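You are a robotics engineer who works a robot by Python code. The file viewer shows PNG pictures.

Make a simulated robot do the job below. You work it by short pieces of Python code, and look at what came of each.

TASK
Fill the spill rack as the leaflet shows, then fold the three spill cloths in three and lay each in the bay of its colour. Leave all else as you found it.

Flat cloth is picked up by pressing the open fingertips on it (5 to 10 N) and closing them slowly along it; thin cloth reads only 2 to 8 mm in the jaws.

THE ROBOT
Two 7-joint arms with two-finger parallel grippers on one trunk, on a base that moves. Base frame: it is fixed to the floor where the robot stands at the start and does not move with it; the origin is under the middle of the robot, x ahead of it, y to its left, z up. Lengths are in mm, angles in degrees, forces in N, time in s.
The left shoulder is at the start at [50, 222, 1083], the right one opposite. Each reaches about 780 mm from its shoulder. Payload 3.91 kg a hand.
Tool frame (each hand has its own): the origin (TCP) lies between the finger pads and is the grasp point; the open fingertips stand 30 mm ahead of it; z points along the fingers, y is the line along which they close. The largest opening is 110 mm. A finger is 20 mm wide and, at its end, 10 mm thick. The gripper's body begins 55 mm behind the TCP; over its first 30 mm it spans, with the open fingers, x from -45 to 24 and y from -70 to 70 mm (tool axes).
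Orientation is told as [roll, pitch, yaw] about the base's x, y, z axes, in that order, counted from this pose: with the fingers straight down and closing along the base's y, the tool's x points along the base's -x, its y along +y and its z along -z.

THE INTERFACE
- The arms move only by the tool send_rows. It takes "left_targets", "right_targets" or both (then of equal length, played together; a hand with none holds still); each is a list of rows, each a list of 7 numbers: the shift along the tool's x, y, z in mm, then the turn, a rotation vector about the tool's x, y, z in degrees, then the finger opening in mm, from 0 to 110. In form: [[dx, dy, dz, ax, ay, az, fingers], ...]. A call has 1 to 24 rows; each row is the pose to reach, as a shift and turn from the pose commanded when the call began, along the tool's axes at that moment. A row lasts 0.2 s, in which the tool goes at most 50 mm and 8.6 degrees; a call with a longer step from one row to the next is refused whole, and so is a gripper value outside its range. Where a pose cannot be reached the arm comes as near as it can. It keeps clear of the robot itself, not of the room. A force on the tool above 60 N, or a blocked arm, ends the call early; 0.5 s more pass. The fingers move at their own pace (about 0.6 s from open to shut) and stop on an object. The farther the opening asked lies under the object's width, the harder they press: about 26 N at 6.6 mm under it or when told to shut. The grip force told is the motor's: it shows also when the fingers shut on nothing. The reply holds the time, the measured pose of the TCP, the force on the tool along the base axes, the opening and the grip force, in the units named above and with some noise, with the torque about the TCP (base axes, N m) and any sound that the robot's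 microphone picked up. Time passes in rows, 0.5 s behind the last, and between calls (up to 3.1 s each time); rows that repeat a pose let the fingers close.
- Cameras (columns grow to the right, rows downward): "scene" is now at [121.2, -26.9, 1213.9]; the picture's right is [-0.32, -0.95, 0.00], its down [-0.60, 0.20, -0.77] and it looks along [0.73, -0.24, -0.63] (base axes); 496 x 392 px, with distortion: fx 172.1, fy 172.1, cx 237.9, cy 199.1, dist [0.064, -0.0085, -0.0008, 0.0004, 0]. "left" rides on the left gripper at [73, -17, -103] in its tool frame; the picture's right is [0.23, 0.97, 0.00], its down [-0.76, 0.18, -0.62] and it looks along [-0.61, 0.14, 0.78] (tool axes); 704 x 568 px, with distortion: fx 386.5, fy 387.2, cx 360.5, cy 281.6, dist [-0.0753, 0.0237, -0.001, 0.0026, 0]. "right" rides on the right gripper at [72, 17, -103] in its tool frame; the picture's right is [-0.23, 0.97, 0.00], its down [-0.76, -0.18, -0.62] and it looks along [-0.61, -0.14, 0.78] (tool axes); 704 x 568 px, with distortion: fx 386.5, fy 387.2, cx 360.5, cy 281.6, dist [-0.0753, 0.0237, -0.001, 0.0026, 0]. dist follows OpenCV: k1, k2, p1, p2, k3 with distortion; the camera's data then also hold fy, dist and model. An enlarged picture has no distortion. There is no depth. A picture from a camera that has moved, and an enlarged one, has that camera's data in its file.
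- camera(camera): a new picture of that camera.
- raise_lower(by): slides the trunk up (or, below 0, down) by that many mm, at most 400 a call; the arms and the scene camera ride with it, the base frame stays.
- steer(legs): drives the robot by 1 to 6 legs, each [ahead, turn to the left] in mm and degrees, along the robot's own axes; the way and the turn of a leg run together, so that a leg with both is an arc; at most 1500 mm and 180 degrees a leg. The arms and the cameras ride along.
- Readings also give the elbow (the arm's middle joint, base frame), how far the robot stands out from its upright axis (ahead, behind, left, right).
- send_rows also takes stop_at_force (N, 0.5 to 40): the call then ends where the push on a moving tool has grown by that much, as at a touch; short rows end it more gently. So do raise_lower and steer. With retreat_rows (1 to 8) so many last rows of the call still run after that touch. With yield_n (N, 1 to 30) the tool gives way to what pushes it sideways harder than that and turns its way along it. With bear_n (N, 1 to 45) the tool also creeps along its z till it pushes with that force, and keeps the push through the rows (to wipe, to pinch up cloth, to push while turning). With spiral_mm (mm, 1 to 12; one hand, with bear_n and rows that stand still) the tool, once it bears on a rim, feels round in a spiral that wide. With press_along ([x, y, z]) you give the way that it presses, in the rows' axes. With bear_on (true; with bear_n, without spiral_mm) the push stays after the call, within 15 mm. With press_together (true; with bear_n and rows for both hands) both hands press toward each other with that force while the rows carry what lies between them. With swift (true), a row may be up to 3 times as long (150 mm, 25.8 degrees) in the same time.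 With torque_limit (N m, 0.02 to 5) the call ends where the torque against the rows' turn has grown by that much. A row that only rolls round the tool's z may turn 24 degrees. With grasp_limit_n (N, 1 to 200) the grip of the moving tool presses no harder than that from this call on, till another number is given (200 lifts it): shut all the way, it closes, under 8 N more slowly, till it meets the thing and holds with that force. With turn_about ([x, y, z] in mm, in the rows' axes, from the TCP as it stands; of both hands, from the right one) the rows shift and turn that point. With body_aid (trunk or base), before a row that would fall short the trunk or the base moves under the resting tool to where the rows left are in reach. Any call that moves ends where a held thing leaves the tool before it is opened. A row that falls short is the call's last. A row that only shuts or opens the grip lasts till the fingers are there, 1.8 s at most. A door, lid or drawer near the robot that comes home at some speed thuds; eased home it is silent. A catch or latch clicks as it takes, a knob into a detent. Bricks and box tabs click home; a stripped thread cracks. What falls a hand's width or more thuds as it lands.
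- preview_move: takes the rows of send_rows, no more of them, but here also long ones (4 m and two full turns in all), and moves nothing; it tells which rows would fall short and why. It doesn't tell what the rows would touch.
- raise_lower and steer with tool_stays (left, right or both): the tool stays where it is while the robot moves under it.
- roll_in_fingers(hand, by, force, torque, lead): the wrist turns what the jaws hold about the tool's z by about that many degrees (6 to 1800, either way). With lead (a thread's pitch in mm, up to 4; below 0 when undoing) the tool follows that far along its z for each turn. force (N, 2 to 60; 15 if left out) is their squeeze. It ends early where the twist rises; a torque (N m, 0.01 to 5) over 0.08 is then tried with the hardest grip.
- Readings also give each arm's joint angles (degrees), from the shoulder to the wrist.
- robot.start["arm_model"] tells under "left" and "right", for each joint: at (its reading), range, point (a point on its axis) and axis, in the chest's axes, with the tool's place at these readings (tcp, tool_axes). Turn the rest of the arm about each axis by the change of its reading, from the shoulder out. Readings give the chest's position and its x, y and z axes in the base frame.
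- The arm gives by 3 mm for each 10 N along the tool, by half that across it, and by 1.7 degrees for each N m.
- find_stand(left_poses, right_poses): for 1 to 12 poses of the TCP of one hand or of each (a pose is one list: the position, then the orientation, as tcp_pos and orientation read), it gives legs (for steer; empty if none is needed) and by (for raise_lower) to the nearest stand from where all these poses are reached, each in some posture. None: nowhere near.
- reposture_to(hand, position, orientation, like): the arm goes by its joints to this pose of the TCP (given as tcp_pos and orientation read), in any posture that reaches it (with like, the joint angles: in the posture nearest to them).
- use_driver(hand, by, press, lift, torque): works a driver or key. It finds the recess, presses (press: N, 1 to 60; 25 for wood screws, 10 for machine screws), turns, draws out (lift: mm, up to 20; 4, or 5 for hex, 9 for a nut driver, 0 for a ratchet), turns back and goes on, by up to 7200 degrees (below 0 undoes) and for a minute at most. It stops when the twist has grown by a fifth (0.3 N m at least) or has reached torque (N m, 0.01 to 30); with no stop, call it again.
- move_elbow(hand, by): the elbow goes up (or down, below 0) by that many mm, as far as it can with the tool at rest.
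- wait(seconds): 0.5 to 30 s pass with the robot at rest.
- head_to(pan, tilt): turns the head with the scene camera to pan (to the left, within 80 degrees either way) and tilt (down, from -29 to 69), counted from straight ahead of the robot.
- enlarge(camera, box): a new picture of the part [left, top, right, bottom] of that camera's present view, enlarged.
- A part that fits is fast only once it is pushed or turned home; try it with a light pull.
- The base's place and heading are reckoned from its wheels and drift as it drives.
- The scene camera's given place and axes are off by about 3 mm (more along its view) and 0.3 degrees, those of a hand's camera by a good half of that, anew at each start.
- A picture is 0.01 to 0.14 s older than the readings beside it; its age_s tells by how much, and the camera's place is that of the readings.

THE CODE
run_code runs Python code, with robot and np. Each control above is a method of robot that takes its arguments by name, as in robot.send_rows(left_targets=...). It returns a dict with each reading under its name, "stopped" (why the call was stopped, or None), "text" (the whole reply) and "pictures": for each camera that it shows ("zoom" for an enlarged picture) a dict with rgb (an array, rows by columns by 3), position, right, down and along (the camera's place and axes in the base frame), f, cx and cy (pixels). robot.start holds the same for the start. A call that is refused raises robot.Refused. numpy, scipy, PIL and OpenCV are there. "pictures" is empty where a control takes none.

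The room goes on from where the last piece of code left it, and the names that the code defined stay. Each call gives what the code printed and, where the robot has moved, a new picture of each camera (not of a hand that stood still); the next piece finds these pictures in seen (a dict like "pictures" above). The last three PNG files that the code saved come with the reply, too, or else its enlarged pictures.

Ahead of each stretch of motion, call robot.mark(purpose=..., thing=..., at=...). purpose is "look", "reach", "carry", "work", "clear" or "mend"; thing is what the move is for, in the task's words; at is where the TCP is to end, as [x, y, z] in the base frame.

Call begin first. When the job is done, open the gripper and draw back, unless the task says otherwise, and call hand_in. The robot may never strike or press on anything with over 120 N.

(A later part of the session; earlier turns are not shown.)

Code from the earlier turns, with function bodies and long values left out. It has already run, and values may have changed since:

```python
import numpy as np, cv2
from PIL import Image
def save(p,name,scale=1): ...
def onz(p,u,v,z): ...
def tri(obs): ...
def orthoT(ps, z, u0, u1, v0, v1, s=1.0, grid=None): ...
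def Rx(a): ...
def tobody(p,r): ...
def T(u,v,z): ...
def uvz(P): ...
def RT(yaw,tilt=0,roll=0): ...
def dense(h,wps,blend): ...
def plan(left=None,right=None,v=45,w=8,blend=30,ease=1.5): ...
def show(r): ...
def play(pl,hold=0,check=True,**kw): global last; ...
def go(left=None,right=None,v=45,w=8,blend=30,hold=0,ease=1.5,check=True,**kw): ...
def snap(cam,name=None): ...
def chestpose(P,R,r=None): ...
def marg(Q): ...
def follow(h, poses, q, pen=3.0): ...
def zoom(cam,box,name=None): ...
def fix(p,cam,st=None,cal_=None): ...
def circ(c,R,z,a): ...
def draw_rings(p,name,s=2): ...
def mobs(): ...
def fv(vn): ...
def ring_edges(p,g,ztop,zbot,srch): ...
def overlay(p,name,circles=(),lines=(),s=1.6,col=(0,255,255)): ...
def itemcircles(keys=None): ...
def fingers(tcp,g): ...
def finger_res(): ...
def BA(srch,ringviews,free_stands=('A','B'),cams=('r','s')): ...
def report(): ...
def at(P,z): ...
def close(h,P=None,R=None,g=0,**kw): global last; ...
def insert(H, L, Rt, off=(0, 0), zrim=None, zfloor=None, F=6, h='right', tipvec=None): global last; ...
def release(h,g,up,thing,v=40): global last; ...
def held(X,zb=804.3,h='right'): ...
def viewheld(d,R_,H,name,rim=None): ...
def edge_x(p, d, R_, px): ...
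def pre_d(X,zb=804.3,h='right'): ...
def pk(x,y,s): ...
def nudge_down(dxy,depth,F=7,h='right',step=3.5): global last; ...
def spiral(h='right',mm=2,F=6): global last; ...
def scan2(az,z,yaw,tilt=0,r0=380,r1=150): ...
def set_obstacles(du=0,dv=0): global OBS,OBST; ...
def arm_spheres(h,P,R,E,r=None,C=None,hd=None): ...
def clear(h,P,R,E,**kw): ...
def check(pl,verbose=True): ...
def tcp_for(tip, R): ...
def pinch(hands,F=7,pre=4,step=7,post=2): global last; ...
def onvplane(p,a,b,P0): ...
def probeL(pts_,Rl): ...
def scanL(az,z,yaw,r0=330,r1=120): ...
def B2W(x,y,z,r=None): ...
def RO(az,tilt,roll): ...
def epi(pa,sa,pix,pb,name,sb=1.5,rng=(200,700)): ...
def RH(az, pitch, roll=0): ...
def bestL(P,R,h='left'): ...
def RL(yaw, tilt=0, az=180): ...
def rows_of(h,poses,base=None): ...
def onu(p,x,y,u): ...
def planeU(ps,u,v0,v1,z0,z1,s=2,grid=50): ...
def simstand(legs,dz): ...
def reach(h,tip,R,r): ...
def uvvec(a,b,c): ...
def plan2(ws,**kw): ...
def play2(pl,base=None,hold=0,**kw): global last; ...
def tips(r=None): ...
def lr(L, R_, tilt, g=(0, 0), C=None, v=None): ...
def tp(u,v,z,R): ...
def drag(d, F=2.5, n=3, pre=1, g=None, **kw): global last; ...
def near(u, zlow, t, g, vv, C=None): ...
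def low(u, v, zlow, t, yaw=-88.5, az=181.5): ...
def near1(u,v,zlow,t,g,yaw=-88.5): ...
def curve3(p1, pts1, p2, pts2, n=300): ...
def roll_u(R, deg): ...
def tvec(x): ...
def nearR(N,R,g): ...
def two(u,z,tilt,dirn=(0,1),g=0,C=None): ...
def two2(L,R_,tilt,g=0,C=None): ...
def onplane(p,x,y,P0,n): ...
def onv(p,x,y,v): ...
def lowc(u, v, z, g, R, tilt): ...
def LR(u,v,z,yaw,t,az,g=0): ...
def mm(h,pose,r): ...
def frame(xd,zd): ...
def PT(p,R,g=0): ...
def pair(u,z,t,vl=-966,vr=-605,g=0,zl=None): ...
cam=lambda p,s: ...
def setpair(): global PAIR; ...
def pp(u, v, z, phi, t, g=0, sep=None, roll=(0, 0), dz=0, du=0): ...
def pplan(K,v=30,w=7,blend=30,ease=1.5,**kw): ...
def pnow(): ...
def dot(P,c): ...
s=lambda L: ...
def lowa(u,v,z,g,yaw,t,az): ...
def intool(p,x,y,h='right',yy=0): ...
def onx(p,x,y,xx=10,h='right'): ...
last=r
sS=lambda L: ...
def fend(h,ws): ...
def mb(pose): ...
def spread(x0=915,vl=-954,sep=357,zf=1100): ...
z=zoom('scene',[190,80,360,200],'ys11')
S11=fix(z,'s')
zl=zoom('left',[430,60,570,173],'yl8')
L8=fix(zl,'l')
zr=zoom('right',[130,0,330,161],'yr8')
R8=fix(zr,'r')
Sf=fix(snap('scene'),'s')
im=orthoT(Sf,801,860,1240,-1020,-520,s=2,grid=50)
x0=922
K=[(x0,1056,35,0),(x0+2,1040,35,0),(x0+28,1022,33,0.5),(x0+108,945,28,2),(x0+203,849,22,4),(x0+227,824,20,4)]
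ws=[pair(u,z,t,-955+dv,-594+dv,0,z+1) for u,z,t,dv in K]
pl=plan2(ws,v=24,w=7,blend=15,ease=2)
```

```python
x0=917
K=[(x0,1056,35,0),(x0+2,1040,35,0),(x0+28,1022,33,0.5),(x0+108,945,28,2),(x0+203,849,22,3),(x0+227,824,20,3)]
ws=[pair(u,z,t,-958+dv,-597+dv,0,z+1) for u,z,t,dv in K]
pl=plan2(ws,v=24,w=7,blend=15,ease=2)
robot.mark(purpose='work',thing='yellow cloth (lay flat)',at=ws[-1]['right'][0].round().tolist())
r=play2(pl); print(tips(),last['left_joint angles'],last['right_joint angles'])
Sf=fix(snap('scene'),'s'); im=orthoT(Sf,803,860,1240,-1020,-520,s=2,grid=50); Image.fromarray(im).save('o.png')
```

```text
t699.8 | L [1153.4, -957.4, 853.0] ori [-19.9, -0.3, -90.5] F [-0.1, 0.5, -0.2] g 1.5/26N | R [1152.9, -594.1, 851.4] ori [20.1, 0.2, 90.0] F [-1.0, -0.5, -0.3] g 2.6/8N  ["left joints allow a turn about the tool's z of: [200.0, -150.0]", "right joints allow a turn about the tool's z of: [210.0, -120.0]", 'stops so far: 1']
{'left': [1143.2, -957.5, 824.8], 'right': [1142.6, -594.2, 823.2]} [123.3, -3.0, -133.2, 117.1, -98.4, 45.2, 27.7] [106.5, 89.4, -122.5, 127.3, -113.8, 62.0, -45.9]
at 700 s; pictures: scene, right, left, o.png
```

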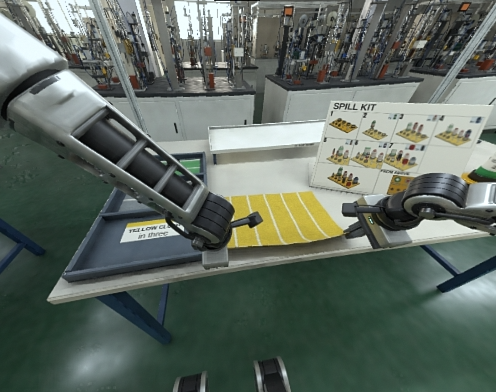

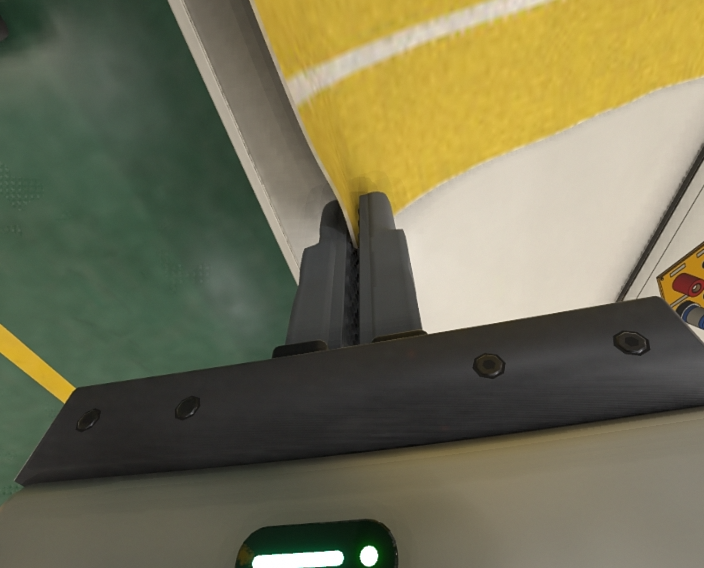

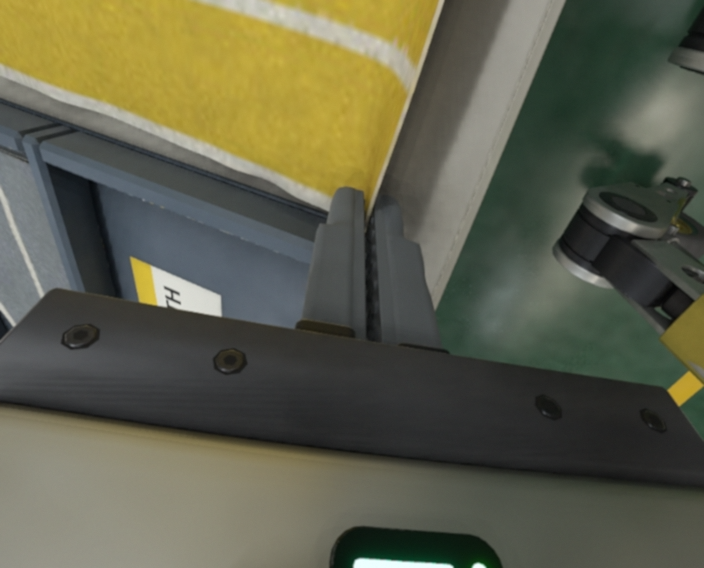

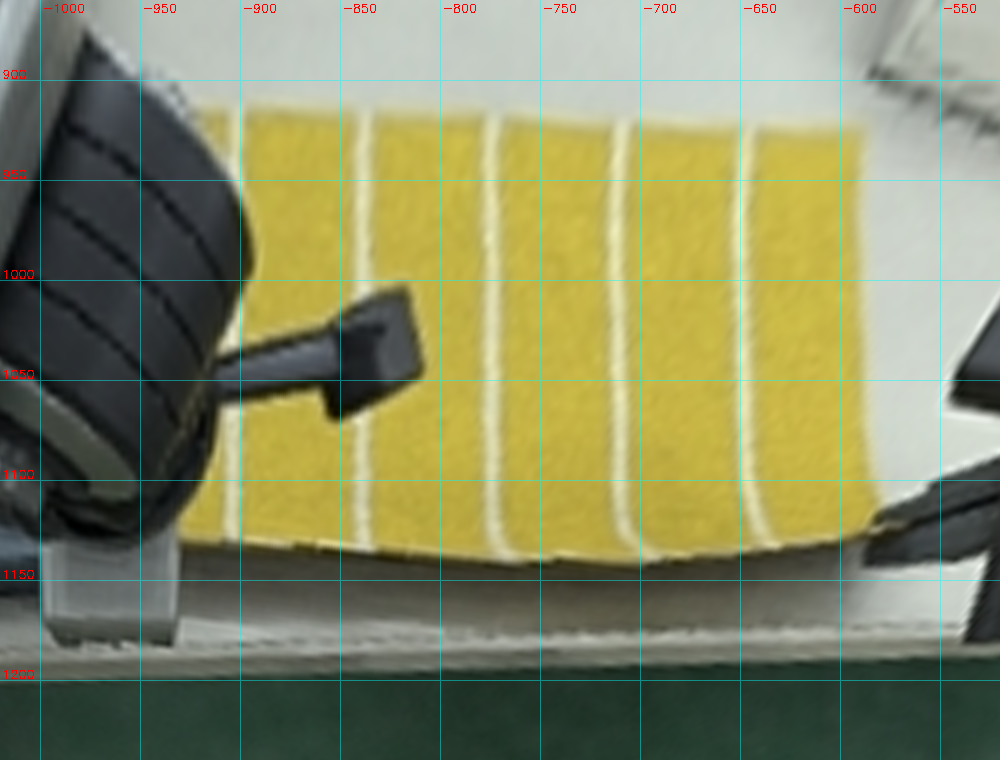

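```python
wl=[LR(1151,-957,829,-90,22,180,20),LR(1180,-955,865,-88,20,180,30),LR(1172,-905,895,-45,12,180,34),LR(1160,-843,858,0,4,180,34)]
wr=[LR(1151,-594,827,90,22,180,20),LR(1180,-597,865,92,20,180,30),LR(1040,-715,905,135,12,180,34),LR(930,-843,858,180,3,180,34)]
pl=plan(left=wl,right=wr,v=np.array([6,22,42,42]),w=8,blend=[6,25,60] if False else 25,ease=1.5); check(pl)
print(robot.preview_move(left_targets=rows_of('left',pl['left']),right_targets=rows_of('right',pl['right']))['text'][:500])
print([round(g) for _,_,g in pl['left']])
```

```text
left rows 17 clear (63, 'bays', 'body') row 1 margin 6 end q [122.0, -17.0, -125.0, 89.0, -54.0, 52.0, 84.0] elbow [ 1228.5 -1074.1  1242.1]
right rows 17 clear (126, 'bays', 'body') row 17 margin -5 end q [98.0, 12.0, -115.0, 53.0, -71.0, 74.0, -142.0] elbow [1177.1 -686.7 1136.2]
every row is in reach
[6, 15, 20, 26, 30, 31, 32, 32, 33, 34, 34, 34, 34, 34, 34, 34, 34]
at 700 s; pictures: scene
```

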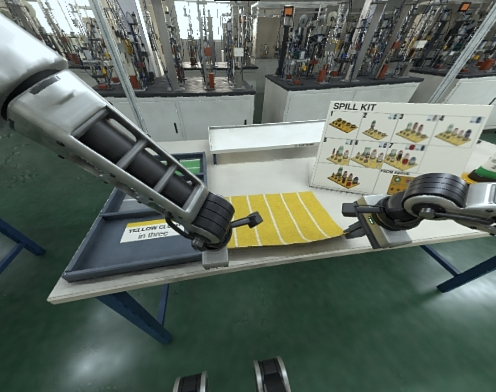

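```python
wr[1]=LR(1172,-600,862,92,18,180,30); wl[1]=LR(1174,-955,863,-88,18,180,30)
pl=plan(left=wl,right=wr,v=np.array([5,20,42,42]),w=8,blend=25,ease=1.5)
n1=6
robot.mark(purpose='reach',thing='yellow cloth fold line',at=wr[-1][0].round().tolist())
r=play2(pl); print(tips(),last['left_joint angles'],last['right_joint angles'])
```

```text
t704.1 | L [1163.2, -841.7, 887.1] ori [0.3, 4.0, 0.2] F [1.0, 0.4, 0.1] g 33.8/0N | R [932.5, -841.6, 888.0] ori [-0.3, -2.9, 180.0] F [0.4, -0.9, 0.1] g 33.5/0N  ["left joints allow a turn about the tool's z of: [260.0, -90.0]", "right joints allow a turn about the tool's z of: [320.0, -30.0]", 'stops so far: 1']
{'left': [1161.1, -841.5, 857.2], 'right': [931.0, -841.5, 858.0]} [116.4, -12.7, -119.5, 89.6, -63.9, 58.0, 89.1] [94.6, 13.3, -105.8, 53.5, -79.6, 78.9, -141.0]
at 704 s; pictures: scene, right, left
```

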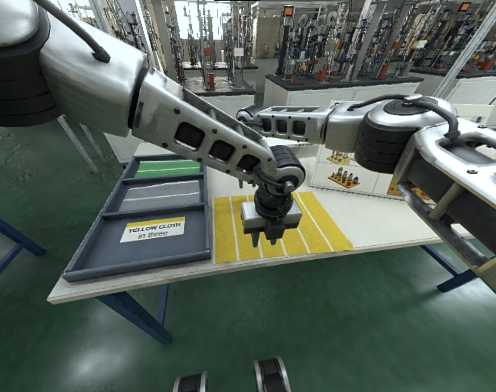

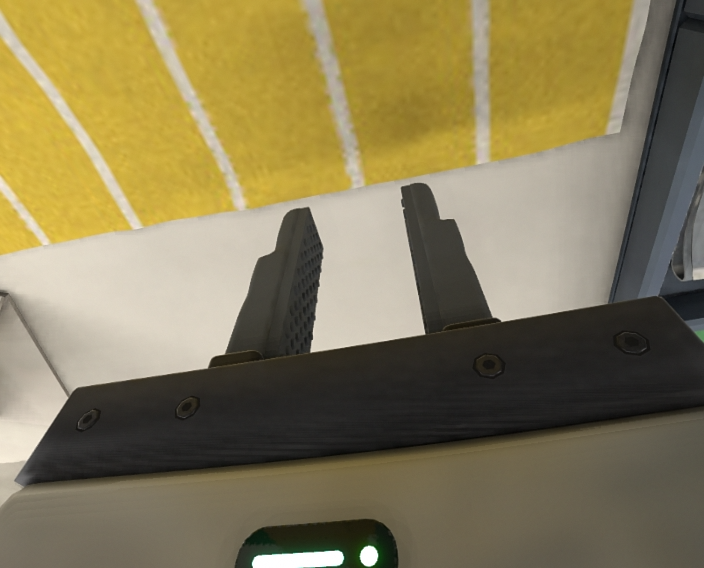

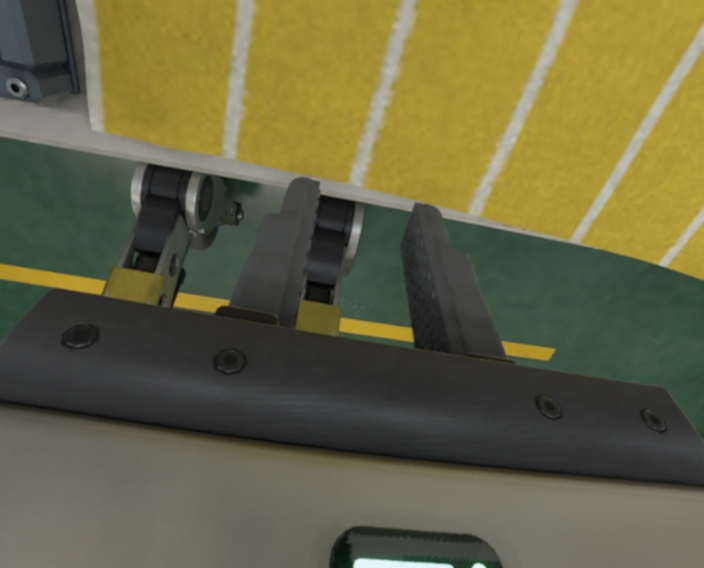

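```python
Lf=fix(snap('left','yl9'),'l'); Rf=fix(snap('right','yr9'),'r'); Sf=fix(snap('scene','ys12'),'s')
Image.fromarray(orthoT(Lf,803,1060,1220,-1000,-720,s=3.5,grid=20)).save('ol.png')
Image.fromarray(orthoT(Rf,803,870,1030,-1000,-720,s=3.5,grid=20)).save('or.png')
Image.fromarray(orthoT(Sf,803,860,1240,-1020,-520,s=2,grid=50)).save('o.png')
```

```text
at 704 s; pictures: ol.png, or.png, o.png
```

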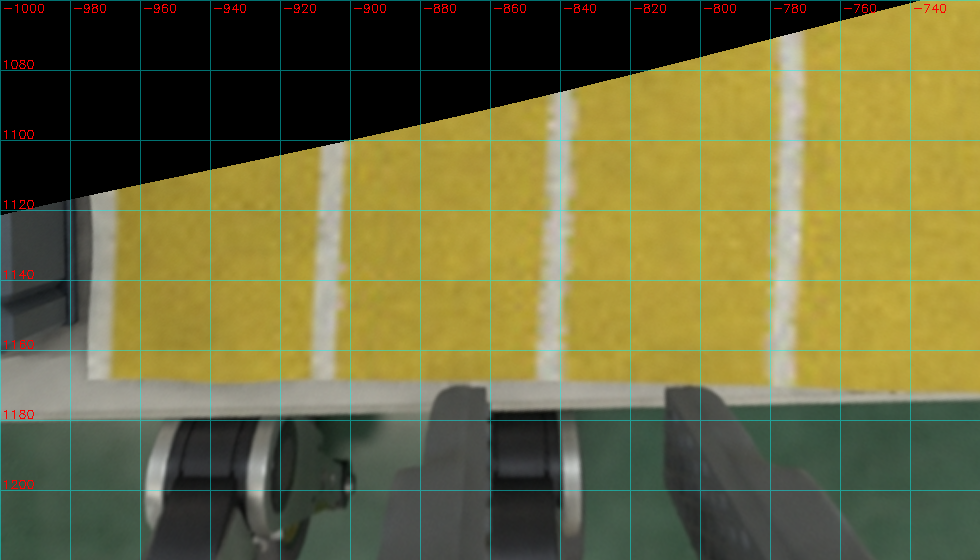

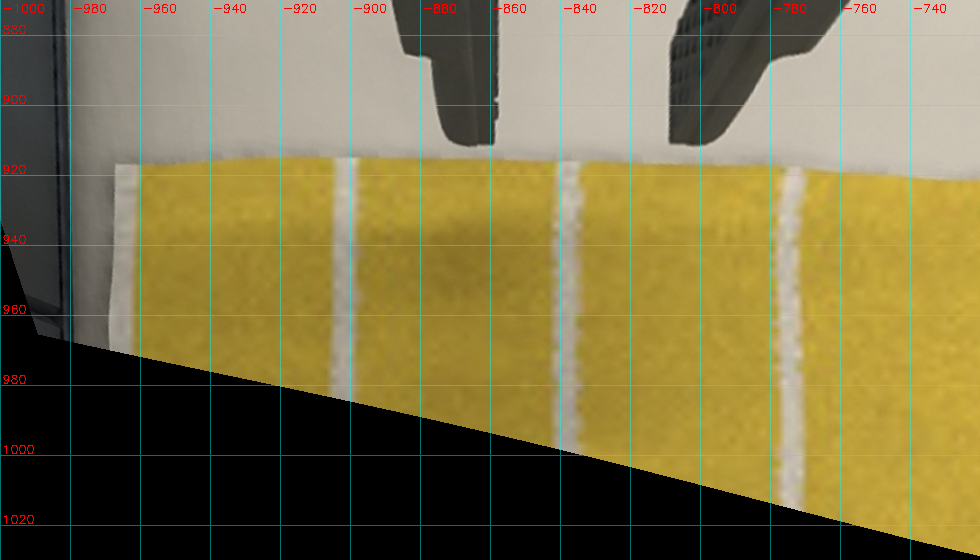

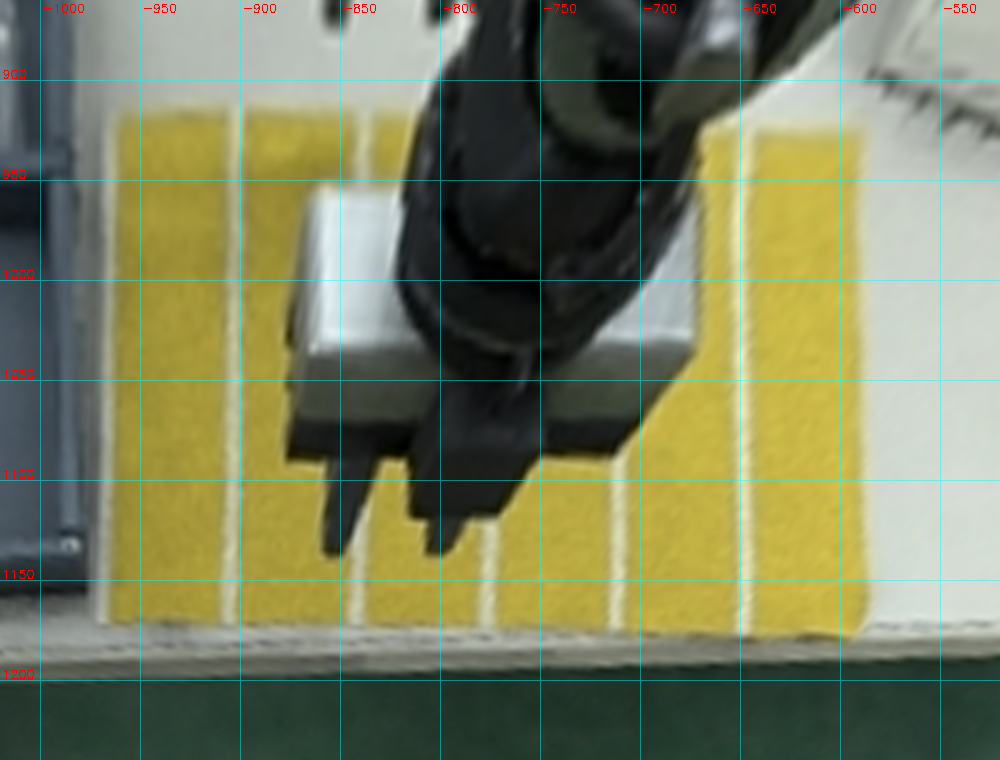

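```python
wl=[LR(1156.5,-847.5,809,-1.6,4,180,34)]; wr=[LR(927,-841,809,178.4,3,180,34)]
robot.mark(purpose='reach',thing='yellow cloth fold line',at=wr[-1][0].round().tolist())
pl=plan(left=wl,right=wr,v=24,w=6); r=play2(pl); print(tips())
r=pinch(['left','right'],F=7,pre=3,step=6,post=3); print(tips())
```

```text
t705.4 | L [1158.1, -848.4, 841.4] ori [0.0, 4.1, -1.5] F [-0.3, 0.3, -0.1] g 33.8/0N | R [926.4, -842.0, 836.3] ori [0.0, -2.8, 178.6] F [-0.1, -0.8, -0.5] g 33.5/0N  ["left joints allow a turn about the tool's z of: [260.0, -90.0]", "right joints allow a turn about the tool's z of: [320.0, -30.0]", 'stops so far: 1']
{'left': [1156.0, -848.3, 811.5], 'right': [925.0, -841.9, 806.3]}
t713.3 | L [1159.2, -849.8, 831.4] ori [-0.4, 4.2, -1.4] F [-0.5, -0.2, 7.0] g 2.6/25N | R [924.4, -842.5, 831.1] ori [0.4, -3.3, 178.1] F [0.4, -1.4, 6.5] g 2.2/26N  ["left joints allow a turn about the tool's z of: [260.0, -90.0]", "right joints allow a turn about the tool's z of: [320.0, -30.0]", 'stops so far: 1']
{'left': [1157.0, -849.9, 801.5], 'right': [922.7, -842.7, 801.2]}
at 713 s; pictures: scene, right, left
```

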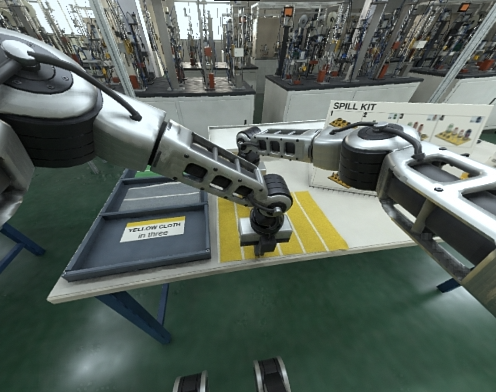

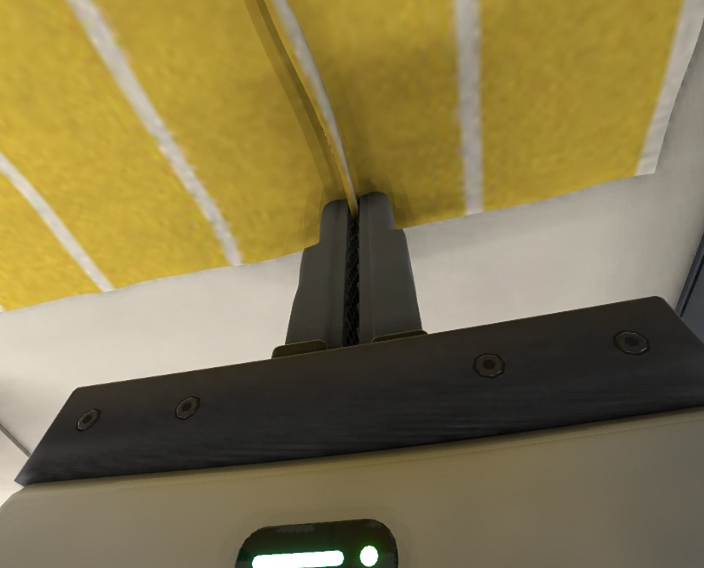

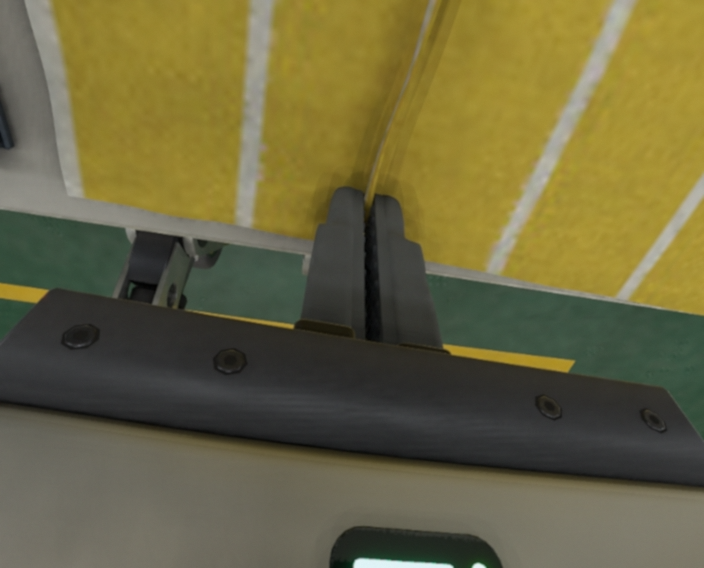

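```python
Lf=fix(snap('left','yl10'),'l'); Rf=fix(snap('right','yr10'),'r')
for nm,p,pts in (('L',Lf,dict(hemB=(68,196),st5=(245,226),st3=(493,273),st2=(623,299))),('R',Rf,dict(hemB=(655,173),st5=(474,213),st3=(236,265),st2=(107,291)))):
    print(nm,{k:uvz(onz(p,*px,803)).tolist()[:2] for k,px in pts.items()})
z=zoom('scene',[55,165,225,290],'ybay'); SB=fix(z,'s')
Image.fromarray(orthoT(SB,832,940,1200,-1320,-950,s=2.6,grid=20)).save('o1.png')
Image.fromarray(orthoT(SB,804,940,1200,-1320,-950,s=2.6,grid=20)).save('o2.png')
save(z,'z.png',2)
```

```text
L {'hemB': [1168.3, -963.5], 'st5': [1168.0, -893.7], 'st3': [1169.5, -787.6], 'st2': [1170.9, -721.0]}
R {'hemB': [913.7, -952.6], 'st5': [913.9, -885.7], 'st3': [915.4, -786.7], 'st2': [918.0, -722.5]}
at 713 s; pictures: o1.png, o2.png, z.png
```

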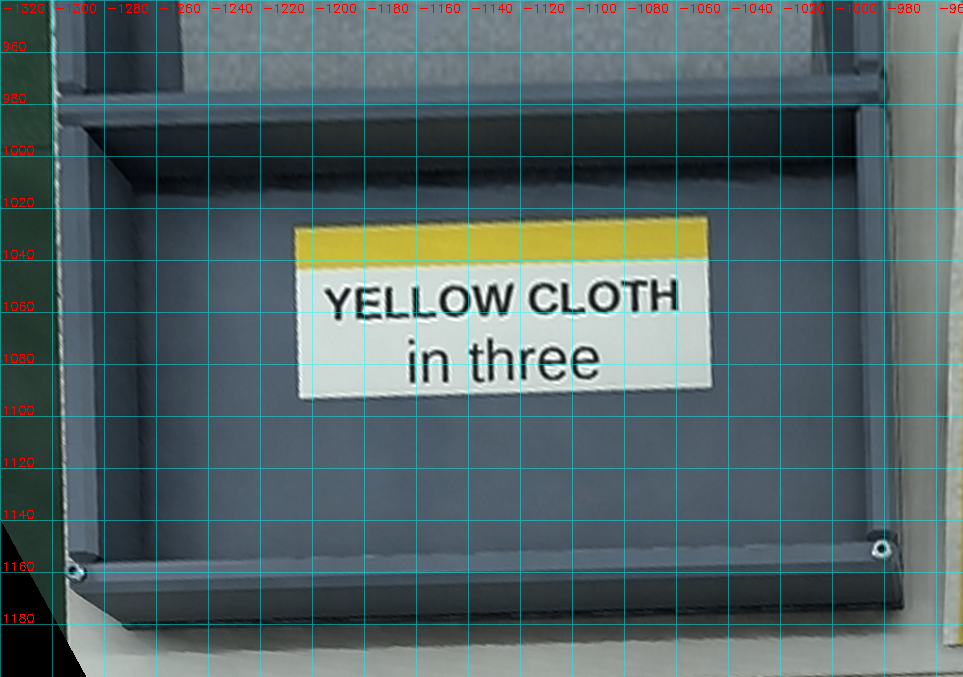

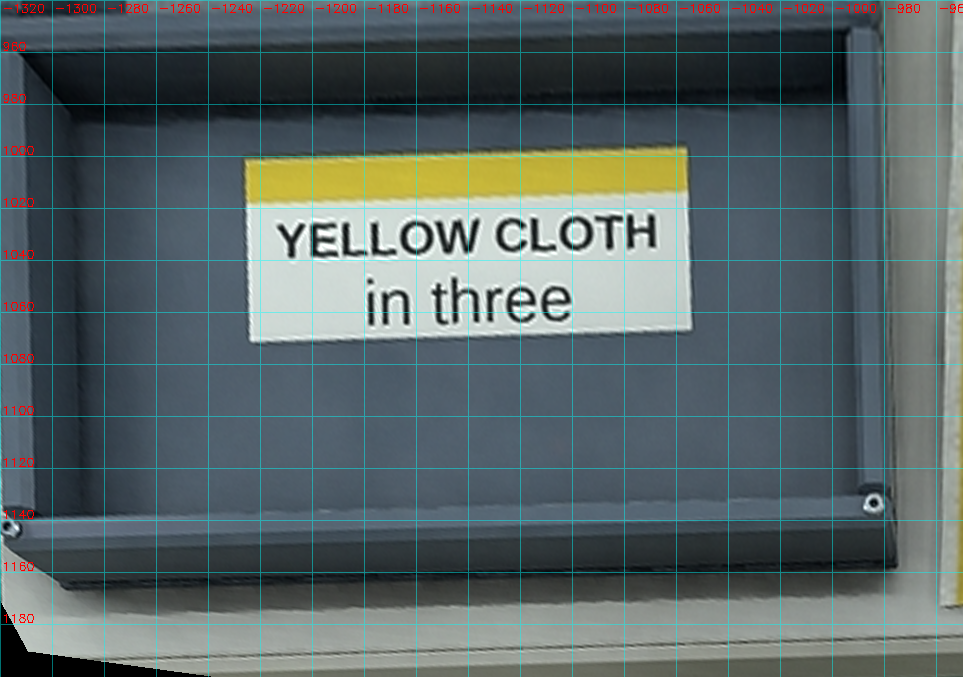

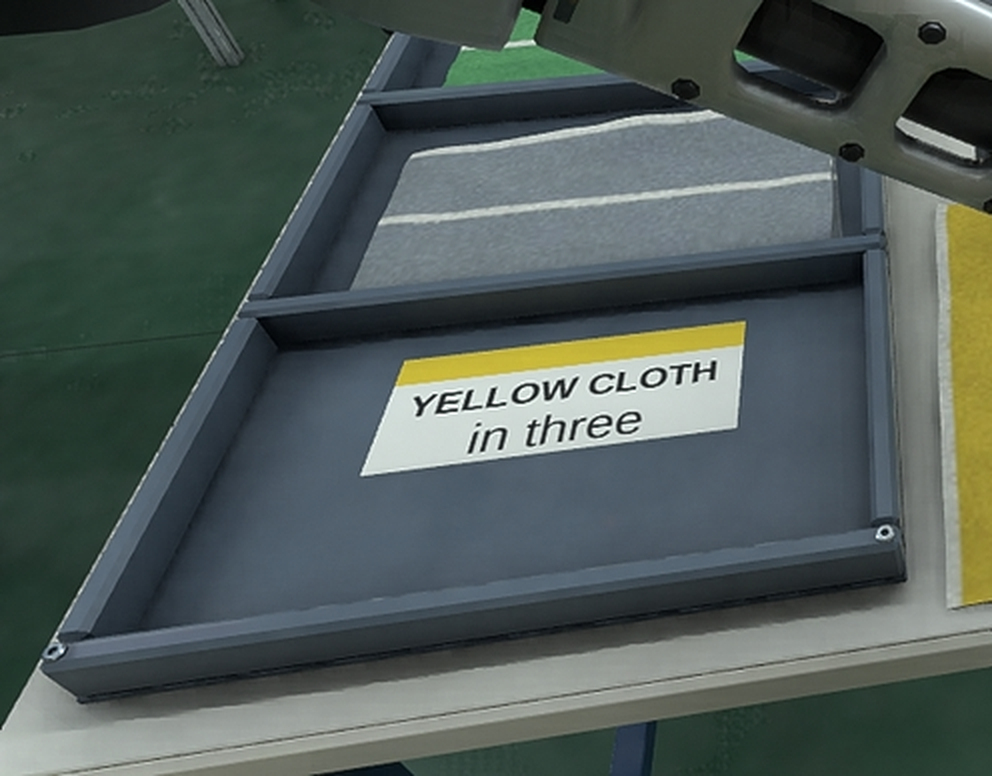

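```python
setpair(); k0=pnow(); print(np.round(k0,1),PAIR['sep'])
K=[k0,(1050,-846,930,87,3),(1085,-870,1085,72,10),(1112,-1010,1102,32,21),(1122,-1135,1092,1.5,28)]
pl=pplan(K,v=32,w=7,blend=50,ease=2.5); check(pl)
print(len(pl['left']))
print(robot.preview_move(left_targets=rows_of('left',pl['left'][:24]),right_targets=rows_of('right',pl['right'][:24]))['text'][:500])
for a,b in zip(pl['left'],pl['right']): print(uvz(a[0]+30*a[1][:,2]).round().tolist(),uvz(b[0]+30*b[1][:,2]).round().tolist())
```

```text
[ 1.0398e+03 -8.4630e+02  8.0140e+02  8.8200e+01  4.0000e-01] 234.48705562944923
left rows 23 clear (87, 'bays', 'body') row 1 margin 10 end q [124.0, 76.0, -86.0, 122.0, -81.0, 94.0, -42.0] elbow [ 1397.7 -1459.   1151.7]
right rows 23 clear (92, 'bays', 'body') row 1 margin 20 end q [130.0, 2.0, -93.0, 94.0, -79.0, 89.0, -0.0] elbow [1241.6 -739.6 1289.7]
23
every row is in reach
[1158.0, -850.0, 810.0] [923.0, -842.0, 810.0]
[1159.0, -850.0, 832.0] [925.0, -842.0, 832.0]
[1162.0, -851.0, 862.0] [928.0, -841.0, 862.0]
[1164.0, -852.0, 893.0] [930.0, -841.0, 893.0]
[1168.0, -855.0, 923.0] [934.0, -840.0, 923.0]
[1172.0, -861.0, 953.0] [939.0, -839.0, 953.0]
[1178.0, -870.0, 981.0] [946.0, -838.0, 981.0]
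[1183.0, -880.0, 1010.0] [953.0, -836.0, 1010.0]
[1188.0, -890.0, 1039.0] [960.0, -835.0, 1039.0]
[1193.0, -907.0, 1064.0] [969.0, -837.0, 1064.0]
[1195.0, -933.0, 1080.0] [979.0, -842.0, 1080.0]
[1195.0, -962.0, 1089.0] [989.0, -851.0, 1089.0]
[1193.0, -993.0, 1092.0] [999.0, -861.0, 1092.0]
[1190.0, -1023.0, 1094.0] [1010.0, -872.0, 1094.0]
[1185.0, -1053.0, 1097.0] [1023.0, -884.0, 1097.0]
[1180.0, -1083.0, 1099.0] [1036.0, -898.0, 1099.0]
[1173.0, -1112.0, 1100.0] [1049.0, -913.0, 1100.0]
[1165.0, -1142.0, 1099.0] [1063.0, -930.0, 1099.0]
[1156.0, -1170.0, 1098.0] [1076.0, -949.0, 1098.0]
[1146.0, -1198.0, 1096.0] [1090.0, -970.0, 1096.0]
[1136.0, -1226.0, 1094.0] [1104.0, -993.0, 1094.0]
[1128.0, -1244.0, 1093.0] [1114.0, -1010.0, 1093.0]
[1125.0, -1252.0, 1092.0] [1119.0, -1018.0, 1092.0]
at 713 s; pictures: scene
```

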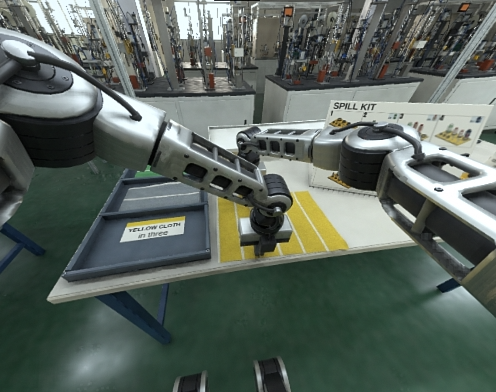

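```python
robot.mark(purpose='carry',thing='yellow cloth',at=pl['right'][-1][0].round().tolist())
r=play2(pl); print(tips(),np.round(pnow(),1),last['left_joint angles'],last['right_joint angles'])
```

```text
t718.4 | L [1134.8, -1253.4, 1113.2] ori [-28.3, 4.0, -90.3] F [0.1, 0.7, -0.3] g 2.6/26N | R [1133.5, -1018.2, 1115.3] ori [28.2, -2.9, 90.1] F [-0.3, -0.6, -0.7] g 2.2/26N  ["left joints allow a turn about the tool's z of: [130.0, -210.0]", "right joints allow a turn about the tool's z of: [120.0, -170.0]", 'stops so far: 1']
{'left': [1120.6, -1251.5, 1086.9], 'right': [1119.3, -1016.9, 1088.9]} [ 1.1199e+03 -1.1342e+03  1.0879e+03  3.0000e-01  2.8300e+01] [123.3, 76.1, -86.8, 122.2, -82.3, 93.5, -41.8] [136.1, 1.3, -99.8, 94.6, -72.7, 82.3, -1.2]
at 719 s; pictures: scene, right, left
```

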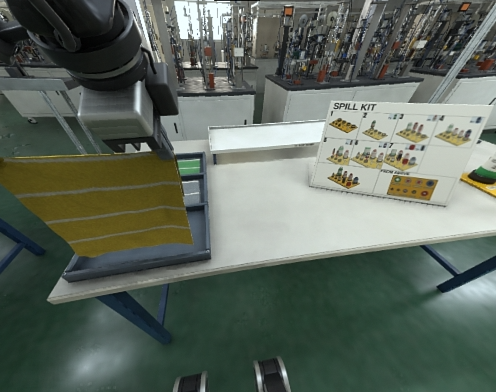

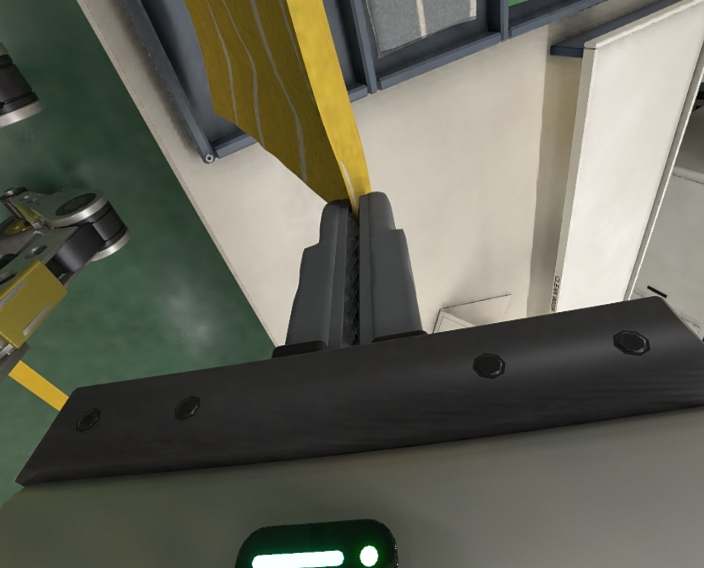

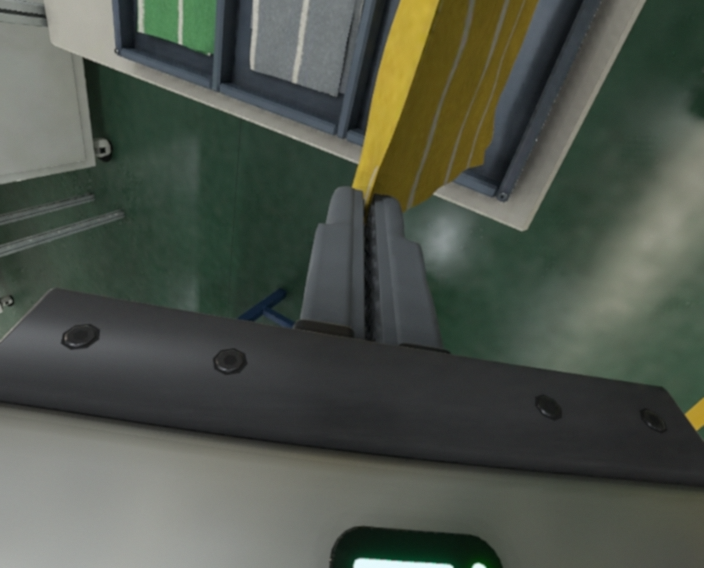

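```python
ps=snap('scene','ys13'); save(ps,'s.png',2)
save(snap('left','yl11'),'l.png'); save(snap('right','yr11'),'r.png')
```

```text
at 719 s; pictures: s.png, l.png, r.png
```

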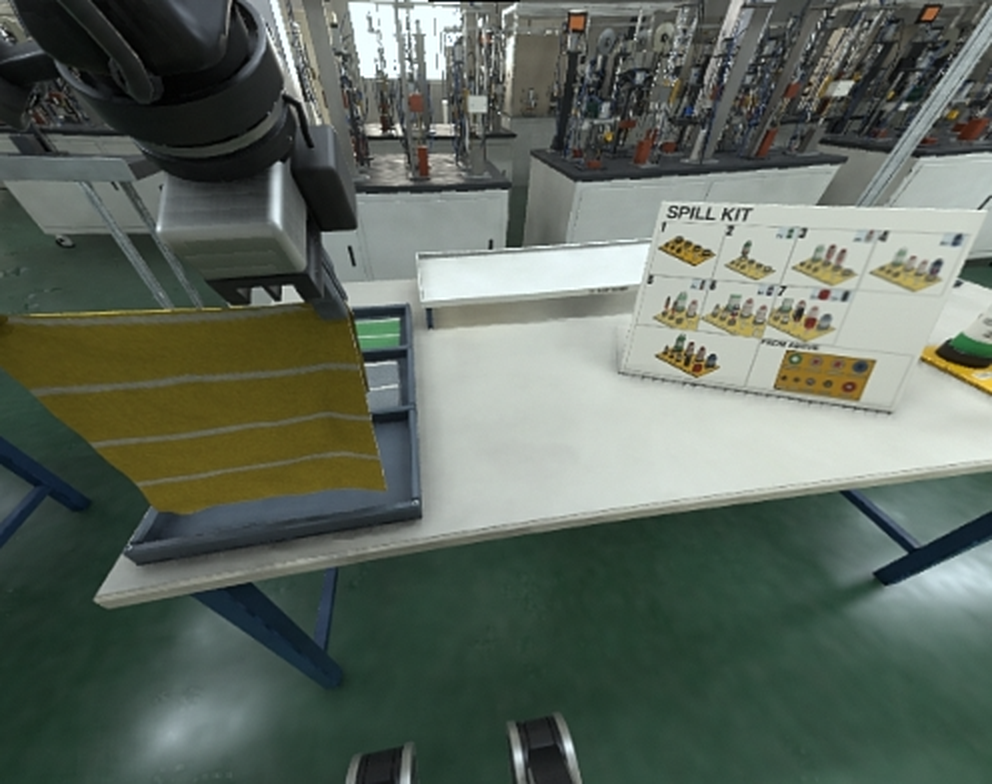

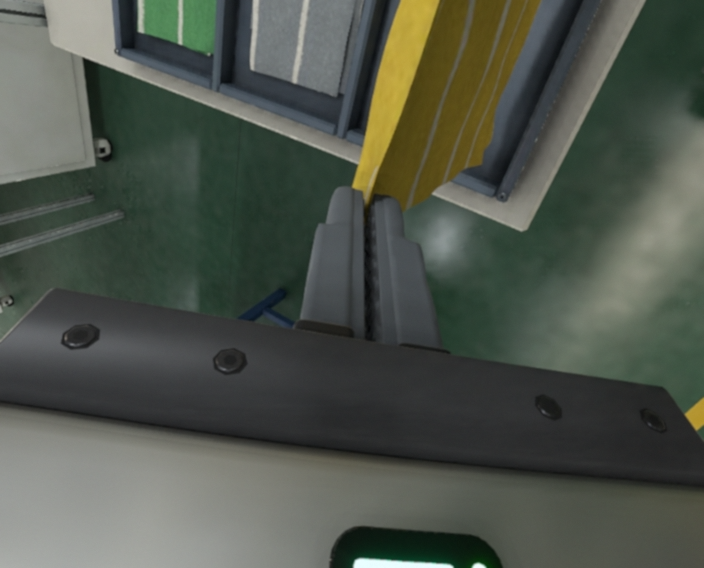

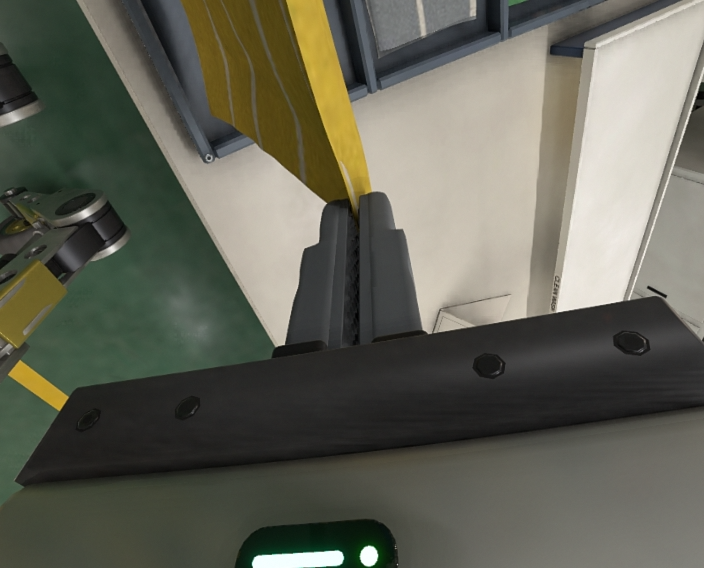

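```python
z=zoom('scene',[60,205,215,280],'ys14'); save(z,'z.png',2); S14=fix(z,'s')
zl=zoom('left',[420,0,660,194],'yl12'); save(zl,'l.png'); L12=fix(zl,'l')
zr=zoom('right',[110,0,330,177],'yr12'); save(zr,'r.png'); R12=fix(zr,'r')
```

```text
at 719 s; pictures: z.png, l.png, r.png
```

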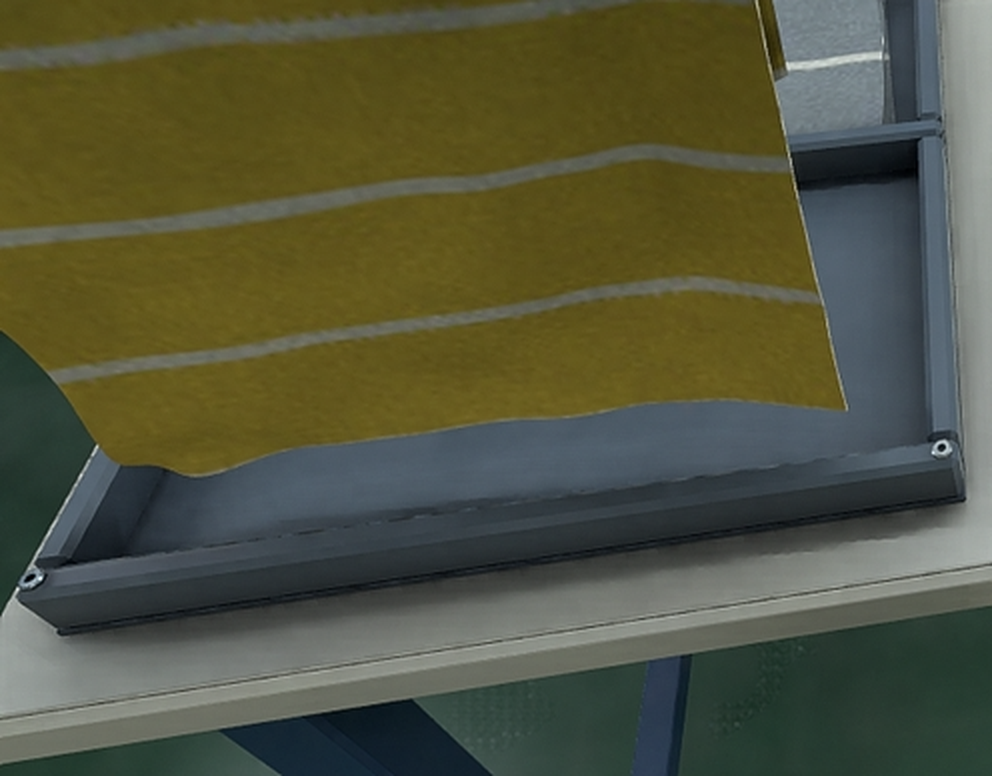

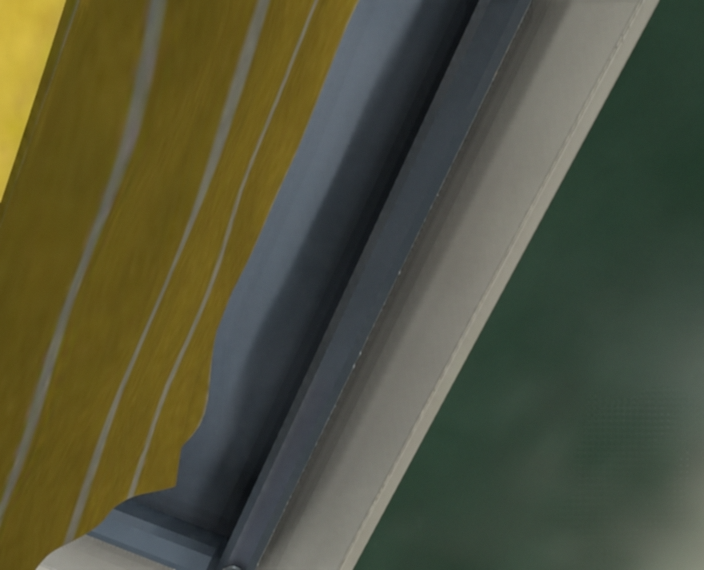

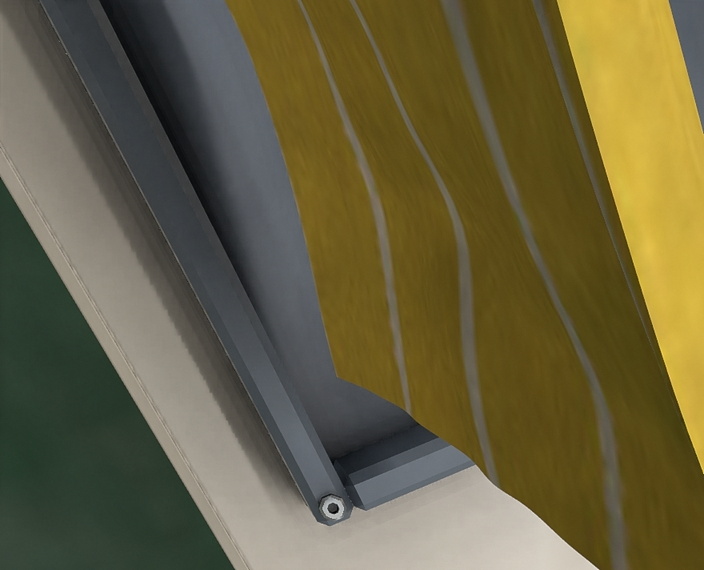

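```python
X,e=tri([(S14,*pk(847,410,2)),(R12,336,377)]); print('R corner',uvz(X),e)
X,e=tri([(S14,*pk(112,463,2)),(L12,176,487)]); print('L corner',uvz(X),e)
X,e=tri([(S14,*pk(941,448,2)),(R12,333,508)]); print('screw R',uvz(X),e)
X,e=tri([(S14,*pk(32,579,2)),(L12,232,575)]); print('screw L',uvz(X),e)
print('hem R',[uvz(onz(R12,*p,845)).tolist()[:2] for p in [(336,377),(315,280),(290,170),(262,80),(226,0)]])
print('hem L',[uvz(onz(L12,*p,845)).tolist()[:2] for p in [(176,487),(183,443),(200,425),(213,350),(235,288),(290,165),(356,0)]])
print('hem S',[uvz(onz(S14,*pk(*p,2),845)).tolist()[:2] for p in [(112,463),(200,476),(300,448),(450,428),(560,417),(720,400),(847,410)]])
print('near wall inner top R',[uvz(onz(R12,*p,830)).tolist()[:2] for p in [(330,462),(215,235),(100,0)]])
print('near wall inner top L',[uvz(onz(L12,*p,830)).tolist()[:2] for p in [(226,540),(350,272),(478,0)]])
```

```text
R corner [ 1132.7 -1016.7   836. ] [0.5, 0.5]
L corner [ 1131.3 -1266.7   854.1] [0.5, 0.5]
screw R [1149.4 -981.7  829. ] [0.2, 0.2]
screw L [ 1158.9 -1291.9   831. ] [0.5, 0.5]
hem R [[1133.9, -1019.1], [1128.4, -1042.8], [1123.1, -1067.3], [1120.8, -1086.2], [1121.3, -1102.2]]
hem L [[1129.9, -1268.4], [1126.2, -1254.9], [1128.8, -1248.1], [1123.0, -1226.6], [1121.6, -1208.9], [1122.0, -1175.9], [1120.6, -1137.5]]
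hem S [[1125.2, -1275.2], [1134.9, -1241.6], [1127.8, -1210.8], [1126.5, -1159.3], [1127.1, -1120.2], [1127.6, -1062.2], [1138.5, -1014.6]]
near wall inner top R [[1144.4, -994.8], [1146.2, -1057.4], [1146.8, -1108.2]]
near wall inner top L [[1151.4, -1281.7], [1149.4, -1196.1], [1148.4, -1129.1]]
at 719 s; pictures: none, as the robot has not moved
```

```python
K=[pnow(),(1125,-1130.5,1067,1.5,26),(1123,-1130.5,1052,1.5,26),(1102,-1131,1032,1.5,25),(1054,-1132.5,982,1.5,23),(999,-1134,925,1.5,22)]
pl=pplan(K,v=17,w=6,blend=10,ease=2,sep=235.0); check(pl)
robot.mark(purpose='work',thing='yellow cloth (fold in three)',at=pl['right'][-1][0].round().tolist())
r=play2(pl); print(tips(),np.round(pnow(),1).tolist())
z=zoom('scene',[55,170,225,290],'ys15'); save(z,'z.png',2); S15=fix(z,'s')
Image.fromarray(orthoT(S15,805,940,1200,-1320,-950,s=2.6,grid=20)).save('o2.png')
```

```text
left rows 15 clear (140, 'bays', 'body') row 15 margin 18 end q [83.0, 63.0, -75.0, 103.0, -103.0, 79.0, -49.0] elbow [ 1318.7 -1431.3  1085.8]
right rows 15 clear (140, 'bays', 'body') row 15 margin 19 end q [112.0, -4.0, -115.0, 75.0, -84.0, 69.0, -13.0] elbow [1192.7 -772.4 1204. ]
t722.9 | L [1013.0, -1252.8, 953.8] ori [-22.4, 4.0, -89.9] F [0.2, 0.6, 0.0] g 2.6/26N | R [1007.8, -1018.8, 953.0] ori [22.7, -3.0, 90.3] F [-0.3, -0.6, -1.0] g 2.2/26N  ["left joints allow a turn about the tool's z of: [120.0, -220.0]", "right joints allow a turn about the tool's z of: [190.0, -150.0]", 'stops so far: 1']
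{'left': [1001.6, -1250.9, 926.1], 'right': [996.2, -1017.4, 925.4]} [998.9, -1134.2, 925.8, 1.3, 22.5]
at 723 s; pictures: scene, right, left, z.png, o2.png
```

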